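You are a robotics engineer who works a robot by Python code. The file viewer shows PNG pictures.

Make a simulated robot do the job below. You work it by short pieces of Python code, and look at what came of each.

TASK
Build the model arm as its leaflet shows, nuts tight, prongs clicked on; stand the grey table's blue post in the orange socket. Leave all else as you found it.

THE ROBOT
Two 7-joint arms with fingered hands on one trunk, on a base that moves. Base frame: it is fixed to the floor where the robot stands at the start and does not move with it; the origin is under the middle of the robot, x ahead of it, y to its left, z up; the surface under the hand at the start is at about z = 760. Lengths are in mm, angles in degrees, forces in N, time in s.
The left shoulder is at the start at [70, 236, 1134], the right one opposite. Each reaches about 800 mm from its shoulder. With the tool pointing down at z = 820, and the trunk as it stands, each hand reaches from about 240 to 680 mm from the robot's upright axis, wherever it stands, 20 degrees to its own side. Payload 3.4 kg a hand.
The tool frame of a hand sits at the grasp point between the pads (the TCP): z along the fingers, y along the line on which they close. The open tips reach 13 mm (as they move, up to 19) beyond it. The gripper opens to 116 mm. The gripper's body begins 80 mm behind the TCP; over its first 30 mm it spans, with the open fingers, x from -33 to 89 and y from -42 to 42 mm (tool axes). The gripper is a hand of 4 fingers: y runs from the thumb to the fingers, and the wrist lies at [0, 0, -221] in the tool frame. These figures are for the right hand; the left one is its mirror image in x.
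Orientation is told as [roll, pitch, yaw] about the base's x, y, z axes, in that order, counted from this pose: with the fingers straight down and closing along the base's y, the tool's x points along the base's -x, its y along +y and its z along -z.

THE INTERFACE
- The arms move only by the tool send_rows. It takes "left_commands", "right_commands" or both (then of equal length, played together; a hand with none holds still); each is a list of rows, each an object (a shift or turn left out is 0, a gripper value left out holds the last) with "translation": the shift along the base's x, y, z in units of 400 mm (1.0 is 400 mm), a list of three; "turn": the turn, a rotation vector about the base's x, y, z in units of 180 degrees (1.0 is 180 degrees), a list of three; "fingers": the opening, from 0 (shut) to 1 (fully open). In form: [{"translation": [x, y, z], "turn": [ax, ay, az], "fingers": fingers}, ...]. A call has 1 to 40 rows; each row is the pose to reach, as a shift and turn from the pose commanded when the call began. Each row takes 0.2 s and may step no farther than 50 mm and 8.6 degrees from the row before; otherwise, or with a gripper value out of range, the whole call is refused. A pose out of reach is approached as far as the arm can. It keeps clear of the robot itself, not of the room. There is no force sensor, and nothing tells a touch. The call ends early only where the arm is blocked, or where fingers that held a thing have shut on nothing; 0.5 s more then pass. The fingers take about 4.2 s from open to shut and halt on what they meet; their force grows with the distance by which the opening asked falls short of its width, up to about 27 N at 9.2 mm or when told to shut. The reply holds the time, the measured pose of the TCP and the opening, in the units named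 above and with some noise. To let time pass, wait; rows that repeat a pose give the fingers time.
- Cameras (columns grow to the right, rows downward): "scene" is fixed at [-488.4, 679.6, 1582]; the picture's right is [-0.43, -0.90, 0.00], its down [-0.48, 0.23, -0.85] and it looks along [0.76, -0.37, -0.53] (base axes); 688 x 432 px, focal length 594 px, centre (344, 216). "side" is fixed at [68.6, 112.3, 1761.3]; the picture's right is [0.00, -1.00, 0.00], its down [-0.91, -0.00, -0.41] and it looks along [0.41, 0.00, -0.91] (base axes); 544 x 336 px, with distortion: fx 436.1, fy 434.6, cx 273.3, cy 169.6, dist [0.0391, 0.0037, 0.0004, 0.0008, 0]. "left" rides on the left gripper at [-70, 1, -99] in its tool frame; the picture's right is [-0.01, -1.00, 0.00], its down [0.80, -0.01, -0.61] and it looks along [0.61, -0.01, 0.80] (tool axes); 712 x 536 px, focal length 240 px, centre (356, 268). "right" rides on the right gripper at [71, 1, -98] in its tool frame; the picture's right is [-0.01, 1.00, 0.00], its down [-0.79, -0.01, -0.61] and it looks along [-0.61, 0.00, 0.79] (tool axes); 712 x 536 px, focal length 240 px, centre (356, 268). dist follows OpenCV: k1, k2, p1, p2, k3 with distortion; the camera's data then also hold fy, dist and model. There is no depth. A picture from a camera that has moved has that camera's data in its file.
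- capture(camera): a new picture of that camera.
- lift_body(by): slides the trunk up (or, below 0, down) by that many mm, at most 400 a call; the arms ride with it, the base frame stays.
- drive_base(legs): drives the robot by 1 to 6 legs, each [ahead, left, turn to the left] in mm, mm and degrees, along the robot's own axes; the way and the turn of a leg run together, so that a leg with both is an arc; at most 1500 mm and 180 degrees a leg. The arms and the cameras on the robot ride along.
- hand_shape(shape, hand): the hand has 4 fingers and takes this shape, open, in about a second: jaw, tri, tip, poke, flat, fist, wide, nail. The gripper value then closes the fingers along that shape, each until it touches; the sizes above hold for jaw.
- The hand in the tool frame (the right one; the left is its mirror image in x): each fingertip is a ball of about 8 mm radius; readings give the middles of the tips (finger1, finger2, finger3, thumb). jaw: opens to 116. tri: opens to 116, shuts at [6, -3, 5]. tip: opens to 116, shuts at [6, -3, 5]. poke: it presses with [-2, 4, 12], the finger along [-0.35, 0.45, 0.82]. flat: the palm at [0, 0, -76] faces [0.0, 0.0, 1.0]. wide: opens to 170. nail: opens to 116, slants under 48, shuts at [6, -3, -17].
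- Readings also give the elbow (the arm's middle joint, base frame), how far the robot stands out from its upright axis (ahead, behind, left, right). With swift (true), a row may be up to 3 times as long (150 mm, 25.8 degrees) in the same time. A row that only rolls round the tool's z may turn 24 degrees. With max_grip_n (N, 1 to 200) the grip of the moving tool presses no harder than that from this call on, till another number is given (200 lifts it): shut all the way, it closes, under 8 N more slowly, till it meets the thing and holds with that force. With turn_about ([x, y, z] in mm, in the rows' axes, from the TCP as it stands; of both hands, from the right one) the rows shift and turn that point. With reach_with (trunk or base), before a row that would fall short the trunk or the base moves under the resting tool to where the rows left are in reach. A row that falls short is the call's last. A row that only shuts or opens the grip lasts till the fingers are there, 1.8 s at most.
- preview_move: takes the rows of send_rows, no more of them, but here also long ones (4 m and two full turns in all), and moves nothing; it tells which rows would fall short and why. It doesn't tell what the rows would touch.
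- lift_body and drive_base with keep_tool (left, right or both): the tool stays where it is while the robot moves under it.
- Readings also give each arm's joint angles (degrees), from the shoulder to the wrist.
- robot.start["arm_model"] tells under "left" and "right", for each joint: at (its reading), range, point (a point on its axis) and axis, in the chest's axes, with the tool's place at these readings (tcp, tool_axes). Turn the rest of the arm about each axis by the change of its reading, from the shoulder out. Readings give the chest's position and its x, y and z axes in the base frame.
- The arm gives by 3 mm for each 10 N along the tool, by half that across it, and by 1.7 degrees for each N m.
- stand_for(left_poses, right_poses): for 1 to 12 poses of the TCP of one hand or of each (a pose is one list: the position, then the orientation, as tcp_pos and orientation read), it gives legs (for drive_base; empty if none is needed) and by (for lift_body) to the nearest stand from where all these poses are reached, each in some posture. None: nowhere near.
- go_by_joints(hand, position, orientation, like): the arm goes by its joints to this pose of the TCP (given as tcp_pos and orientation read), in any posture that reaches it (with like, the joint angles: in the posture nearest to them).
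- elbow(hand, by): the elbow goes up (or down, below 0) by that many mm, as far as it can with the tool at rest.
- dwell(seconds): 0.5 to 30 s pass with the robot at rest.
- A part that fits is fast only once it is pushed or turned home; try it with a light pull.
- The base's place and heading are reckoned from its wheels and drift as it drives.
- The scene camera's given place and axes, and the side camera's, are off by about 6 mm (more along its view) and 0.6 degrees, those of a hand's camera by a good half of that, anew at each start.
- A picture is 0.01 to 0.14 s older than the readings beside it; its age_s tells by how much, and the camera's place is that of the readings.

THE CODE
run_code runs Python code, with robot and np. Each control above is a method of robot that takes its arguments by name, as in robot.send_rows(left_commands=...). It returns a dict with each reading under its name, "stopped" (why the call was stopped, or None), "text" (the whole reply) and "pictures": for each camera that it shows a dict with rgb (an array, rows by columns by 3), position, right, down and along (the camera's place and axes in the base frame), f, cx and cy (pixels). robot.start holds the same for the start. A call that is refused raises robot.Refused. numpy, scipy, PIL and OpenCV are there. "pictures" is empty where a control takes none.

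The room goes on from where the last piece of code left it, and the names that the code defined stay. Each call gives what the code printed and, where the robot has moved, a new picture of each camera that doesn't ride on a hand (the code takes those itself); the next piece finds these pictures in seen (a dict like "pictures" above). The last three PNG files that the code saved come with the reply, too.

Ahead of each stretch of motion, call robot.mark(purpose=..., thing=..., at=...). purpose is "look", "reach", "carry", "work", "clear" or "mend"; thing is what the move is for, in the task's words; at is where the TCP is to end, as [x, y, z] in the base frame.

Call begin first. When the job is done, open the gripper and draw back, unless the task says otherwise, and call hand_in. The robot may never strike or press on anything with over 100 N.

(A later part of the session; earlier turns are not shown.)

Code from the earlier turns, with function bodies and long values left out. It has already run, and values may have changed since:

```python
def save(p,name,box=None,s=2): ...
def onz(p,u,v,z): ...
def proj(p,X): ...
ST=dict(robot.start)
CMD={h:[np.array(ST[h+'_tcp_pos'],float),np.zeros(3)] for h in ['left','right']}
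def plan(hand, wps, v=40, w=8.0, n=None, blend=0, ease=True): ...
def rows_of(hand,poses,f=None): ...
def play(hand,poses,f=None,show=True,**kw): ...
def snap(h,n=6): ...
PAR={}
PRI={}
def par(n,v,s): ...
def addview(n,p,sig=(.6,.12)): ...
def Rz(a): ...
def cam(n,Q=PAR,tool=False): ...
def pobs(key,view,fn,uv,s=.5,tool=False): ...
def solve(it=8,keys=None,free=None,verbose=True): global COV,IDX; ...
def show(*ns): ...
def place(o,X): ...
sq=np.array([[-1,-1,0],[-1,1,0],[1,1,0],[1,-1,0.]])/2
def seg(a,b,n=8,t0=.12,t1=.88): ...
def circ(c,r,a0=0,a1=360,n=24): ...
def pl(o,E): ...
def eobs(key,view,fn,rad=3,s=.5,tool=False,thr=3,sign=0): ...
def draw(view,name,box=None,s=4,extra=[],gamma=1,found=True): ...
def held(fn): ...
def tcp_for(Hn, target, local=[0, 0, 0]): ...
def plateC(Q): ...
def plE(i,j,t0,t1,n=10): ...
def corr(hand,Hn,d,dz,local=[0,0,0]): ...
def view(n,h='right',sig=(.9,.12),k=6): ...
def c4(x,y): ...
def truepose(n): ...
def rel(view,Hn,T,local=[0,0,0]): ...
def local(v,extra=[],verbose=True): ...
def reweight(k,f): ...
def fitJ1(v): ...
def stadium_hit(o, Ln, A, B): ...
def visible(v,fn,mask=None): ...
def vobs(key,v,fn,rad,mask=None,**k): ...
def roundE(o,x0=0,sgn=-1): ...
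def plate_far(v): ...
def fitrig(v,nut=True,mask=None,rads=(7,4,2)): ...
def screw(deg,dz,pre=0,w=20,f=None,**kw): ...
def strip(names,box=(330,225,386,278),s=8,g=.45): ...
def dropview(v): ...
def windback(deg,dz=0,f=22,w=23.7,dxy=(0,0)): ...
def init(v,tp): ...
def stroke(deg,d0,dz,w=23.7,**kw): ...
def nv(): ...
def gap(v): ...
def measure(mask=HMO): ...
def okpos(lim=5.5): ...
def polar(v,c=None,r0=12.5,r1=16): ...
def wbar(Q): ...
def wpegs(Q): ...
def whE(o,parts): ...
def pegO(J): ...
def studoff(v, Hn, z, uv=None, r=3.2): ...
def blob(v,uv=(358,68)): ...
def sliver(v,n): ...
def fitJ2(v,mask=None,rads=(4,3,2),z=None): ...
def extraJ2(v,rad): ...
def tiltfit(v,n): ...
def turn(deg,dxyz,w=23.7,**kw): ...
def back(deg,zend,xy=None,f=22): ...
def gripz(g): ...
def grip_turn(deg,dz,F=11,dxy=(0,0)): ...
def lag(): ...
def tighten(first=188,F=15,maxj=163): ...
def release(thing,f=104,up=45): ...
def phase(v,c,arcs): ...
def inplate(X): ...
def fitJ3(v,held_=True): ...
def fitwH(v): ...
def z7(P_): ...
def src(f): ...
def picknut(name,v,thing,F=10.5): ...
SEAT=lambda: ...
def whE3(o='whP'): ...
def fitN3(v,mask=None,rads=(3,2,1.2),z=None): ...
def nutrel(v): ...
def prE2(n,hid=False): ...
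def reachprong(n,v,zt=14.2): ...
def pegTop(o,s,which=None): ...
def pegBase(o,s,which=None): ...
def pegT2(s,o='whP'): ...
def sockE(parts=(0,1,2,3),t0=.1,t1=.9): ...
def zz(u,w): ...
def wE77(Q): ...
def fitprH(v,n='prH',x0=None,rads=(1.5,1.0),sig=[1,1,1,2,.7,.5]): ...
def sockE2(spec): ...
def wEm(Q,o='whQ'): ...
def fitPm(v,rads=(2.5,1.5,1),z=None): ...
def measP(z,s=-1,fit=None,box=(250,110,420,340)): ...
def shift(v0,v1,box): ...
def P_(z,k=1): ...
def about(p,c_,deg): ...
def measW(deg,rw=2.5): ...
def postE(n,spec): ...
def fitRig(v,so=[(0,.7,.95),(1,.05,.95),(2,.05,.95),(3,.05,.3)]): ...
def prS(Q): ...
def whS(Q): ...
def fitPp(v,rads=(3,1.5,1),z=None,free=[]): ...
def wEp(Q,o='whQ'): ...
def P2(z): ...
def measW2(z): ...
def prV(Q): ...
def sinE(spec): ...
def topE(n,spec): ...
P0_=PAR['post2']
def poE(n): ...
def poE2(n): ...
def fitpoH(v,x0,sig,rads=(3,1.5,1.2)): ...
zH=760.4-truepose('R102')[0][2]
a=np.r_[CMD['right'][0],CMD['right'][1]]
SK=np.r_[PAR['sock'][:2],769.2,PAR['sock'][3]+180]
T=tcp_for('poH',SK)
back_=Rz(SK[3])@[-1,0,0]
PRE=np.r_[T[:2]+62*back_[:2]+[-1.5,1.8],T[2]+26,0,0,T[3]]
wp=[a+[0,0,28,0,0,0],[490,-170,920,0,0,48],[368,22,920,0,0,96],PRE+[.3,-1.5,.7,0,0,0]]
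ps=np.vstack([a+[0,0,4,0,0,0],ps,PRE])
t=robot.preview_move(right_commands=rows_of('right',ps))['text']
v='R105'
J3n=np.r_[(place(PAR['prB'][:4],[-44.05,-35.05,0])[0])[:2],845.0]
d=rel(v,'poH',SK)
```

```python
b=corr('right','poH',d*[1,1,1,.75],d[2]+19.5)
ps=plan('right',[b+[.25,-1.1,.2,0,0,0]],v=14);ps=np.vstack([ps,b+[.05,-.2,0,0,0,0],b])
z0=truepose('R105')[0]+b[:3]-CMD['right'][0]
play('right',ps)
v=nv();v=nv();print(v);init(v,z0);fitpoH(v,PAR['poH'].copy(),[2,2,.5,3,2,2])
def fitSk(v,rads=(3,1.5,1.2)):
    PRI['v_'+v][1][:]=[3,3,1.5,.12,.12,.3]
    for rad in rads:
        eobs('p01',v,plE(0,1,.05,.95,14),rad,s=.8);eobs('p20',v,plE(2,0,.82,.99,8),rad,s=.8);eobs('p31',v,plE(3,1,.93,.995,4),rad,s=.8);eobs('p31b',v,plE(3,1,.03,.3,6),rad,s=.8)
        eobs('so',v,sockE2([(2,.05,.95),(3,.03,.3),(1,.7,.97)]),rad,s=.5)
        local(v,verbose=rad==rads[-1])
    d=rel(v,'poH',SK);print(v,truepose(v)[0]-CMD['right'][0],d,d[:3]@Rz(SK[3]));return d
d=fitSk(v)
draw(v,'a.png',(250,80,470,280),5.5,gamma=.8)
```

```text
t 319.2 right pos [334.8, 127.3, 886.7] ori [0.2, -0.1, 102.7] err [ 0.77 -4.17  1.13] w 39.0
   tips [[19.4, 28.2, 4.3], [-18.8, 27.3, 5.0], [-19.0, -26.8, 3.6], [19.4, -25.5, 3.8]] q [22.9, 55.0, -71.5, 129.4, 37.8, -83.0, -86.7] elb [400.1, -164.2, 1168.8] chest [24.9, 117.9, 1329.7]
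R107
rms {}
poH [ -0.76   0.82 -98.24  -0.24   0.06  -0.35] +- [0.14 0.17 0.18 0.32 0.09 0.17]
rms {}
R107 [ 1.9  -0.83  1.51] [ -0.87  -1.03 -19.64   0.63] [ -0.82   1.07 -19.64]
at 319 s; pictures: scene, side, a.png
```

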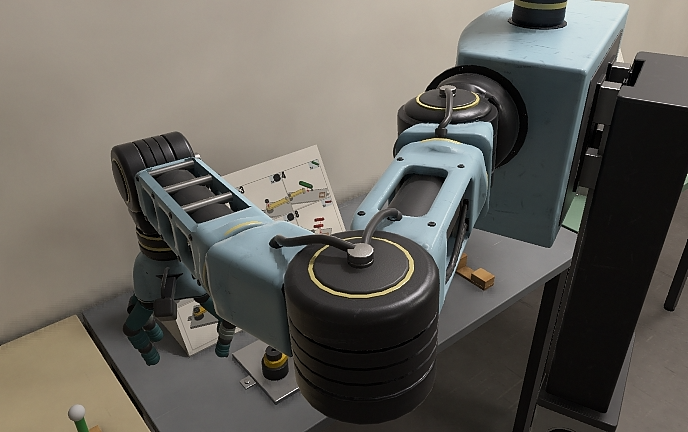

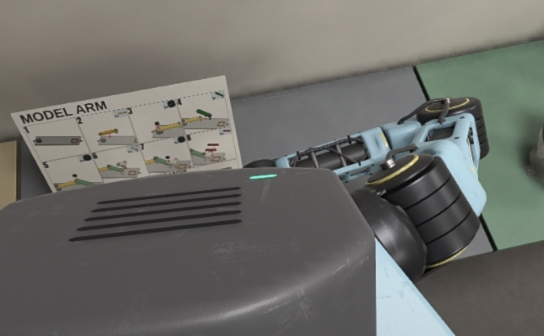

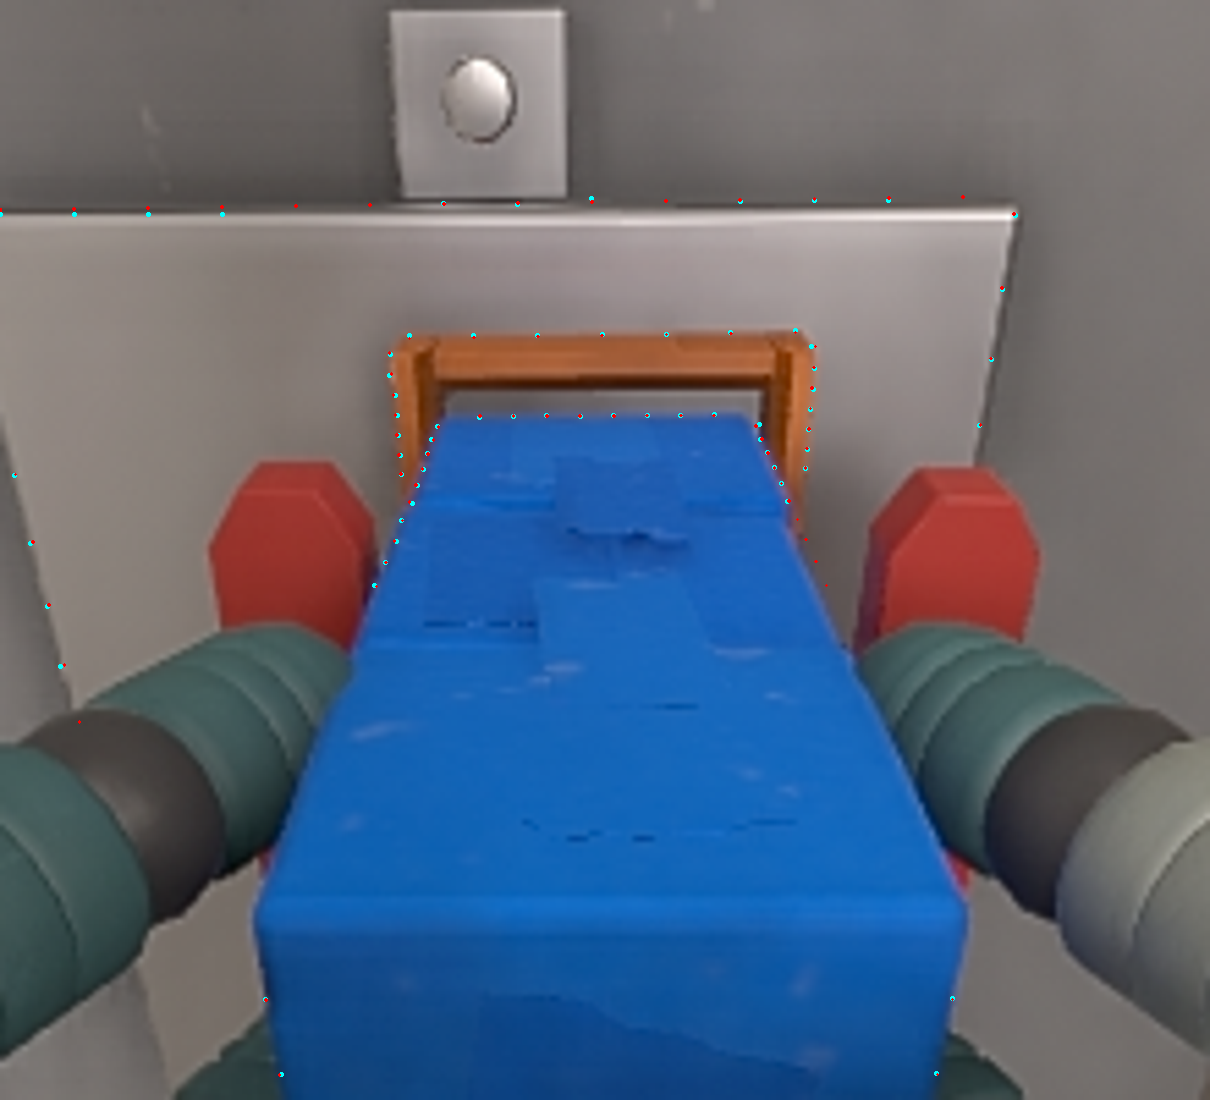

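```python
b=corr('right','poH',d*[1,1,1,.3],0);z0=truepose('R107')[0]+np.r_[d[:2],-19]
play('right',np.array([b-[0,0,z,0,0,0] for z in(1.5,5,9.5,14,17.3,19,19.6,19.8)]))
v=nv();init(v,z0);fitpoH(v,PAR['poH'].copy(),[2,2,1,3,2,2],rads=(1.5,1));d=fitSk(v);print(truepose(v)[0])
print('post in hand shift',shift('R107',v,(310,235,410,335)))
draw(v,'a.png',(250,80,470,280),5.5,gamma=.8)
```

```text
t 320.9 right pos [332.4, 126.4, 868.2] ori [0.1, 0.0, 103.2] err [-0.76 -4.04  2.43] w 39.0
   tips [[19.4, 28.2, 4.3], [-18.7, 26.8, 4.2], [-19.0, -26.8, 3.6], [19.4, -25.5, 3.8]] q [22.0, 54.1, -72.6, 126.3, 36.2, -80.5, -87.9] elb [397.2, -163.7, 1160.8] chest [24.6, 118.0, 1329.8]
rms {}
poH [ -1.15   1.1  -97.96  -0.42   0.34  -0.28] +- [0.14 0.17 0.18 0.33 0.09 0.18]
rms {}
R108 [ 2.43 -0.76  3.86] [-0.39  0.45 -2.48  0.34] [ 0.52  0.28 -2.48]
[335.59 129.67 869.63]
post in hand shift [-1.28  0.46]
at 321 s; pictures: scene, side, a.png
```

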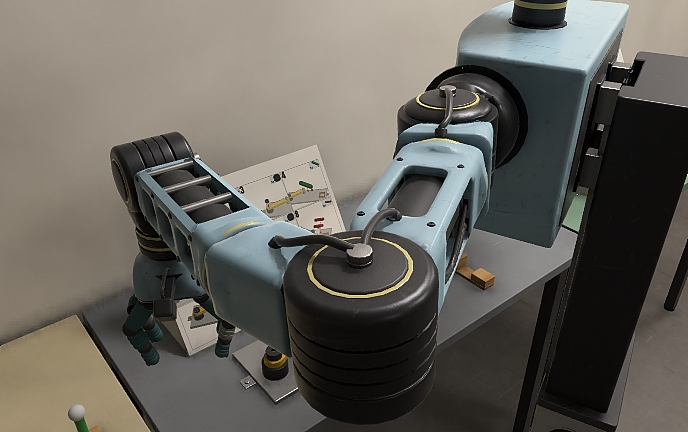

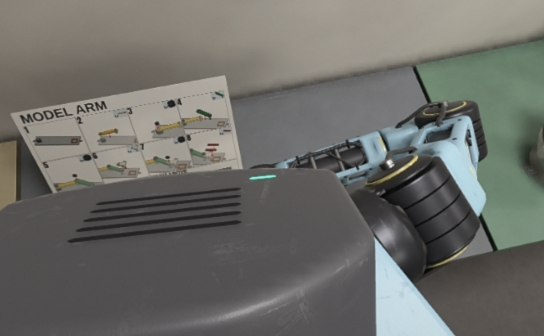

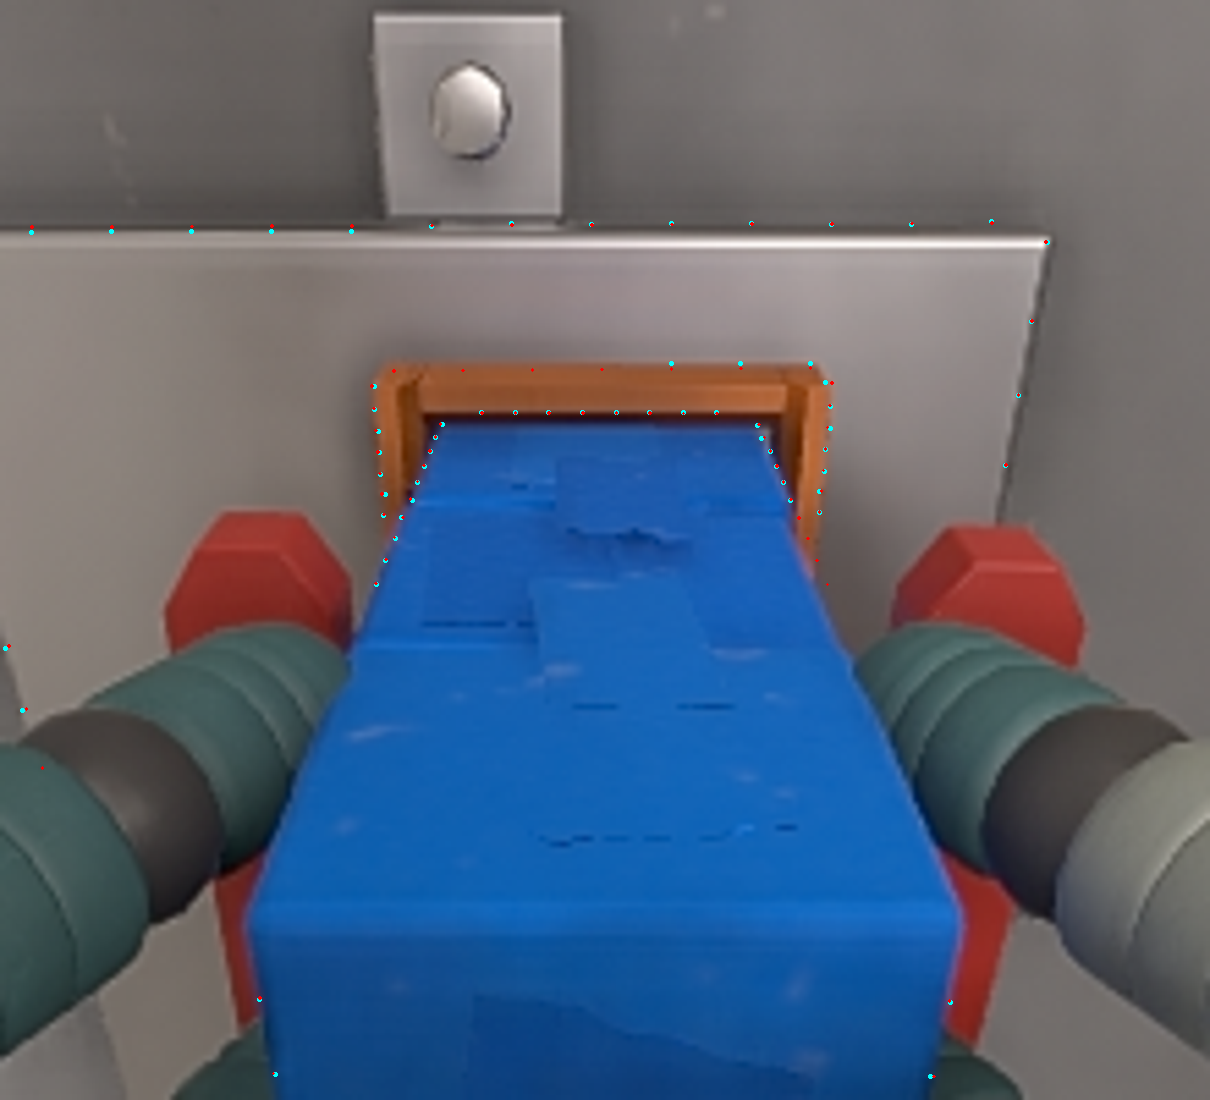

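```python
a=np.r_[CMD['right'][0],CMD['right'][1]]
E=np.array([425,55,985,0,0,125.])
robot.mark(purpose='clear',thing='blue post',at=E[:3].tolist())
r=play('right',np.array([a]),76)
tips=np.array(ST['right_fingertips'])
if not r['stopped'] and abs(tips[:,1]).min()>38:
    ps=plan('right',[a+[0,0,68,0,0,0],E],v=32,w=8,blend=22);ps=np.vstack([a+[0,0,6,0,0,0],ps])
    t=robot.preview_move(right_commands=rows_of('right',ps))['text'];print(np.round(ps[:,[0,1,2,5]]),t)
    if t.startswith('every'):
        play('right',ps,max_grip_n=200)
        v=nv();v=nv();print(v);draw(v,'a.png',None,1.8,gamma=.8)
        p=view('L15','left');save(p,'b.png',None,1.5)
```

```text
t 322.0 right pos [334.0, 126.5, 866.2] ori [0.1, 0.0, 103.2] err [ 0.84 -3.94  0.43] w 75.3
   tips [[19.5, 46.4, 3.9], [-18.0, 45.8, 5.8], [-20.0, -46.5, 4.5], [19.5, -45.4, 4.7]] q [21.9, 53.9, -72.8, 126.0, 36.0, -80.3, -87.9] elb [394.7, -163.4, 1161.0] chest [24.8, 118.1, 1329.6]
[[333. 130. 872. 103.]
 [333. 130. 880. 103.]
 [333. 130. 907. 103.]
 [339. 126. 933. 104.]
 [357. 111. 947. 109.]
 [376.  95. 958. 113.]
 [396.  79. 969. 118.]
 [415.  63. 980. 123.]
 [425.  55. 985. 125.]] every row is in reach
right fingertips at the last pose, as now bent (base frame): [[399.0, 10.0, 982.0], [377.0, 41.0, 981.0], [452.0, 94.0, 981.0], [474.0, 62.0, 982.0]]
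t 324.4 right pos [426.7, 52.4, 985.2] ori [-0.1, 0.3, 125.1] err [ 1.7 -2.6  0.2] w 75.1
   tips [[19.5, 46.4, 3.9], [-18.0, 45.8, 5.8], [-20.0, -46.5, 4.5], [19.5, -45.4, 4.7]] q [31.2, 85.3, -59.5, 139.1, 65.3, -75.3, -124.6] elb [399.1, -238.6, 1294.3] chest [25.1, 117.6, 1329.7]
R110
at 324 s; pictures: scene, side, a.png, b.png
```

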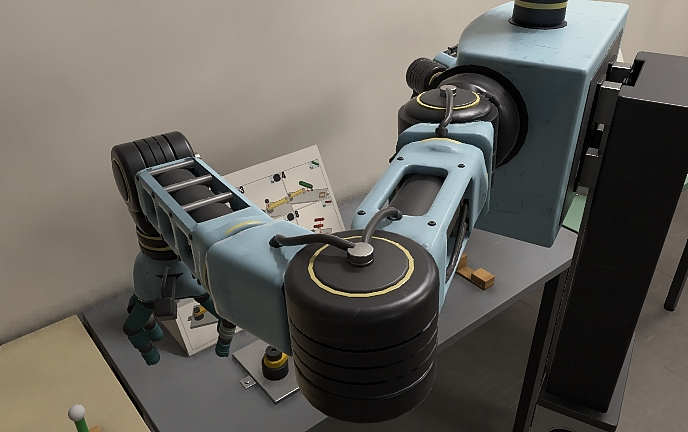

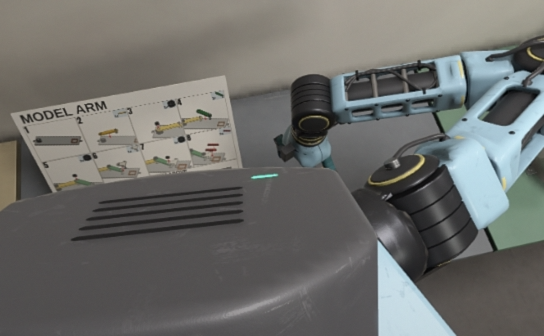

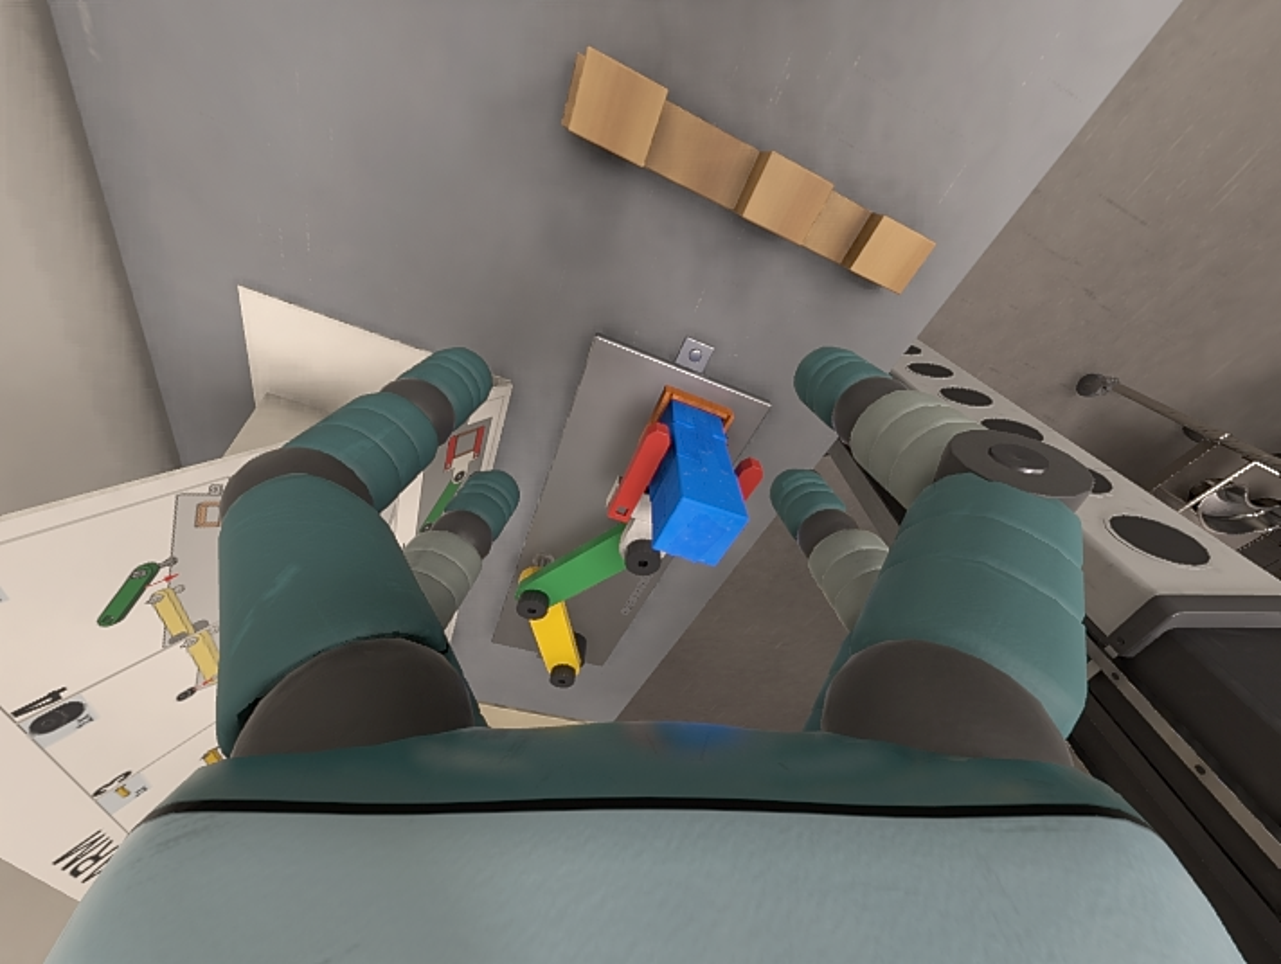

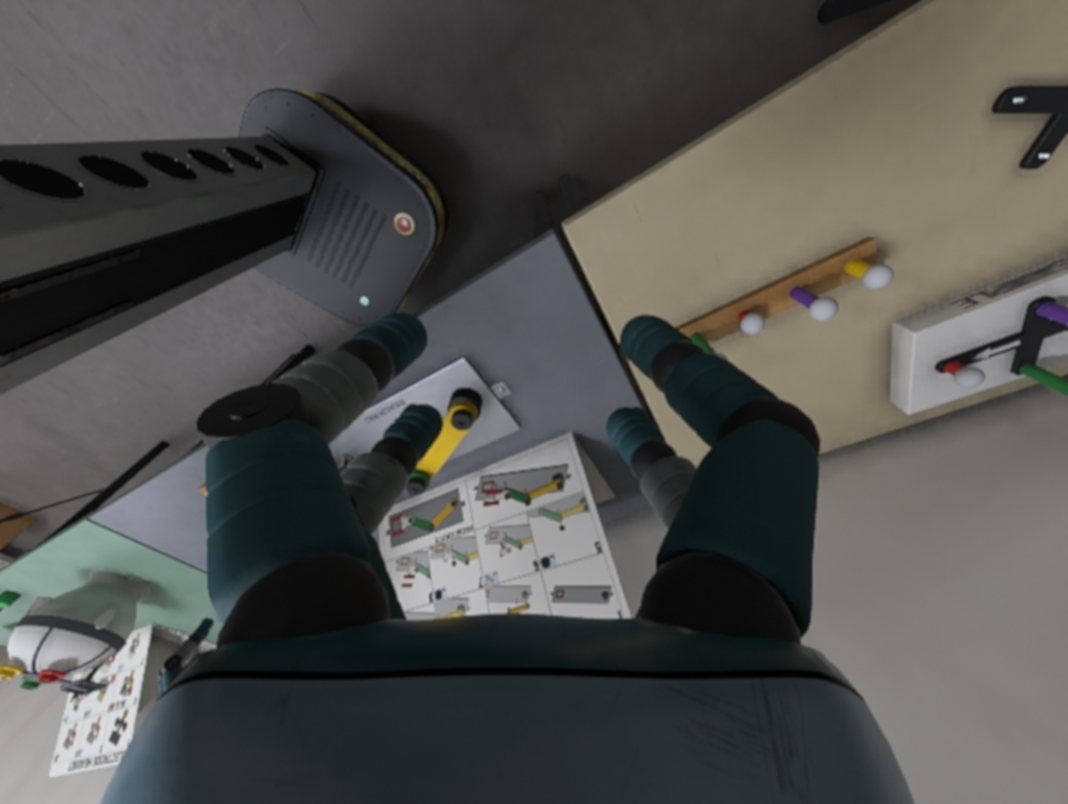

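```python
v='R110';PRI['v_'+v][1][:]=[3,3,2,.15,.15,.3]
for rad in(3,1.5,1.2):
    eobs('p01',v,plE(0,1,.05,.95,12),rad,s=.8);eobs('p20',v,plE(2,0,.05,.97,20),rad,s=.8);eobs('p31',v,plE(3,1,.88,.99,5),rad,s=.8);eobs('p31b',v,plE(3,1,.03,.35,6),rad,s=.8);eobs('p23',v,plE(2,3,.03,.3,4),rad,s=.8)
    local(v,verbose=rad<1.3)
par('postF',np.r_[SK,0,0],[2,2,2,3,2,2])
def poF(Q):
    w,h=Q['pod2'];Pq=sq*w;T=Pq+[0,0,h-.5]
    return pl(Q['postF'],np.concatenate([seg(Pq[1],T[1],10,.2,.95),seg(Pq[3],T[3],6,.65,.95),seg(Pq[0],T[0],10,.2,.95),seg(T[2],T[3],6),seg(T[1],T[2],6)]))
for rad in(2,1.2): eobs('po',v,poF,rad);solve(keys=[(v,'po')],free=['postF'],verbose=False)
show('postF');print('socket',SK)
ex=[(prE2(n_)({**PAR,n_:np.r_[PAR[n_][:3],-78.2]})[:,0],False) for n_ in('prB','prC')]
draw(v,'a.png',(270,180,440,390),5.5,gamma=.8,extra=ex)
draw(v,'b.png',(270,180,440,390),5.5,gamma=.8,found=False)
# tips' height from two views
for nm,u7,u10 in(('far prong',(292,487),None),('near prong',(962,494),None)):
    c=cam('R107');n_='prB' if nm[0]=='f' else 'prC';tip=place(np.r_[PAR[n_][:3],-78.2],[72.1,0,0])
    print(nm,'predicted if level',((proj(c,tip)-[250,80])*5.5).round(),'seen',u7)
S7=snap('side',6);addview('S7',S7);print('leaflet shift px',shift('S5','S7',(20,85,220,140)))
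```

```text
rms {}
postF [334.73 128.56 769.93 102.51  -0.08   0.23] +- [1.11 0.98 0.84 0.39 0.52 0.73]
socket [334.14 128.65 769.2  102.69]
far prong predicted if level [[279. 470.]] seen (292, 487)
near prong predicted if level [[971. 478.]] seen (962, 494)
leaflet shift px [ 0.01 -0.01]
at 324 s; pictures: a.png, b.png
```

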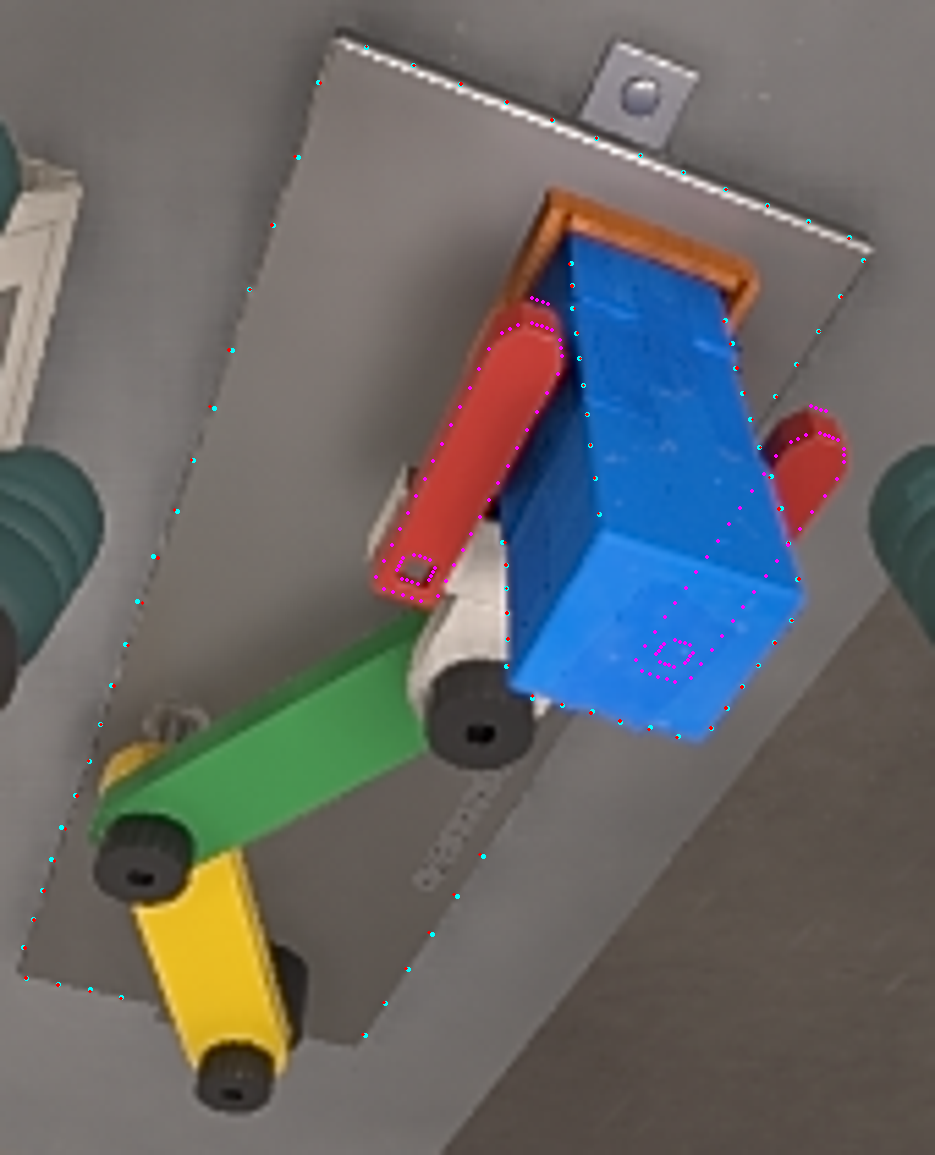

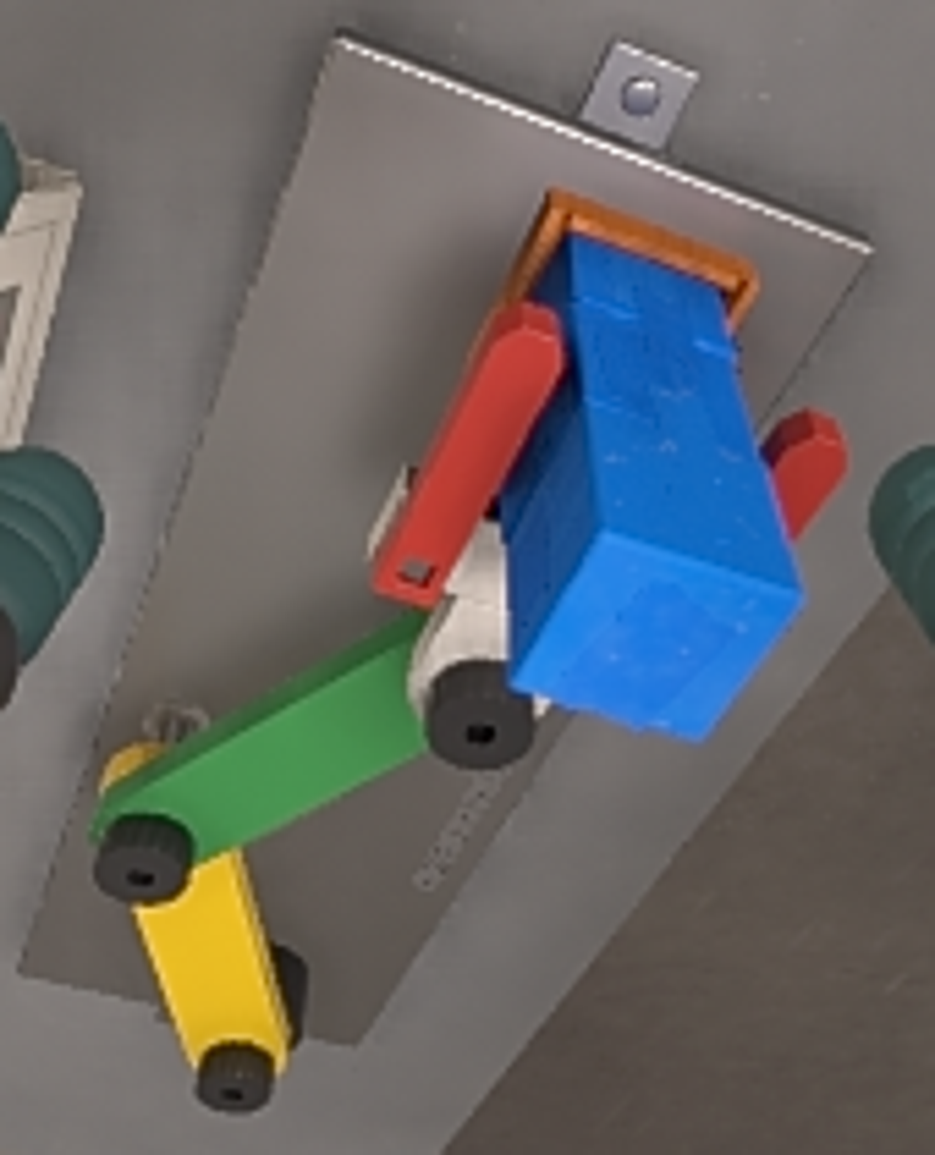

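Request:
hand_in()

```text
Handed in.
```

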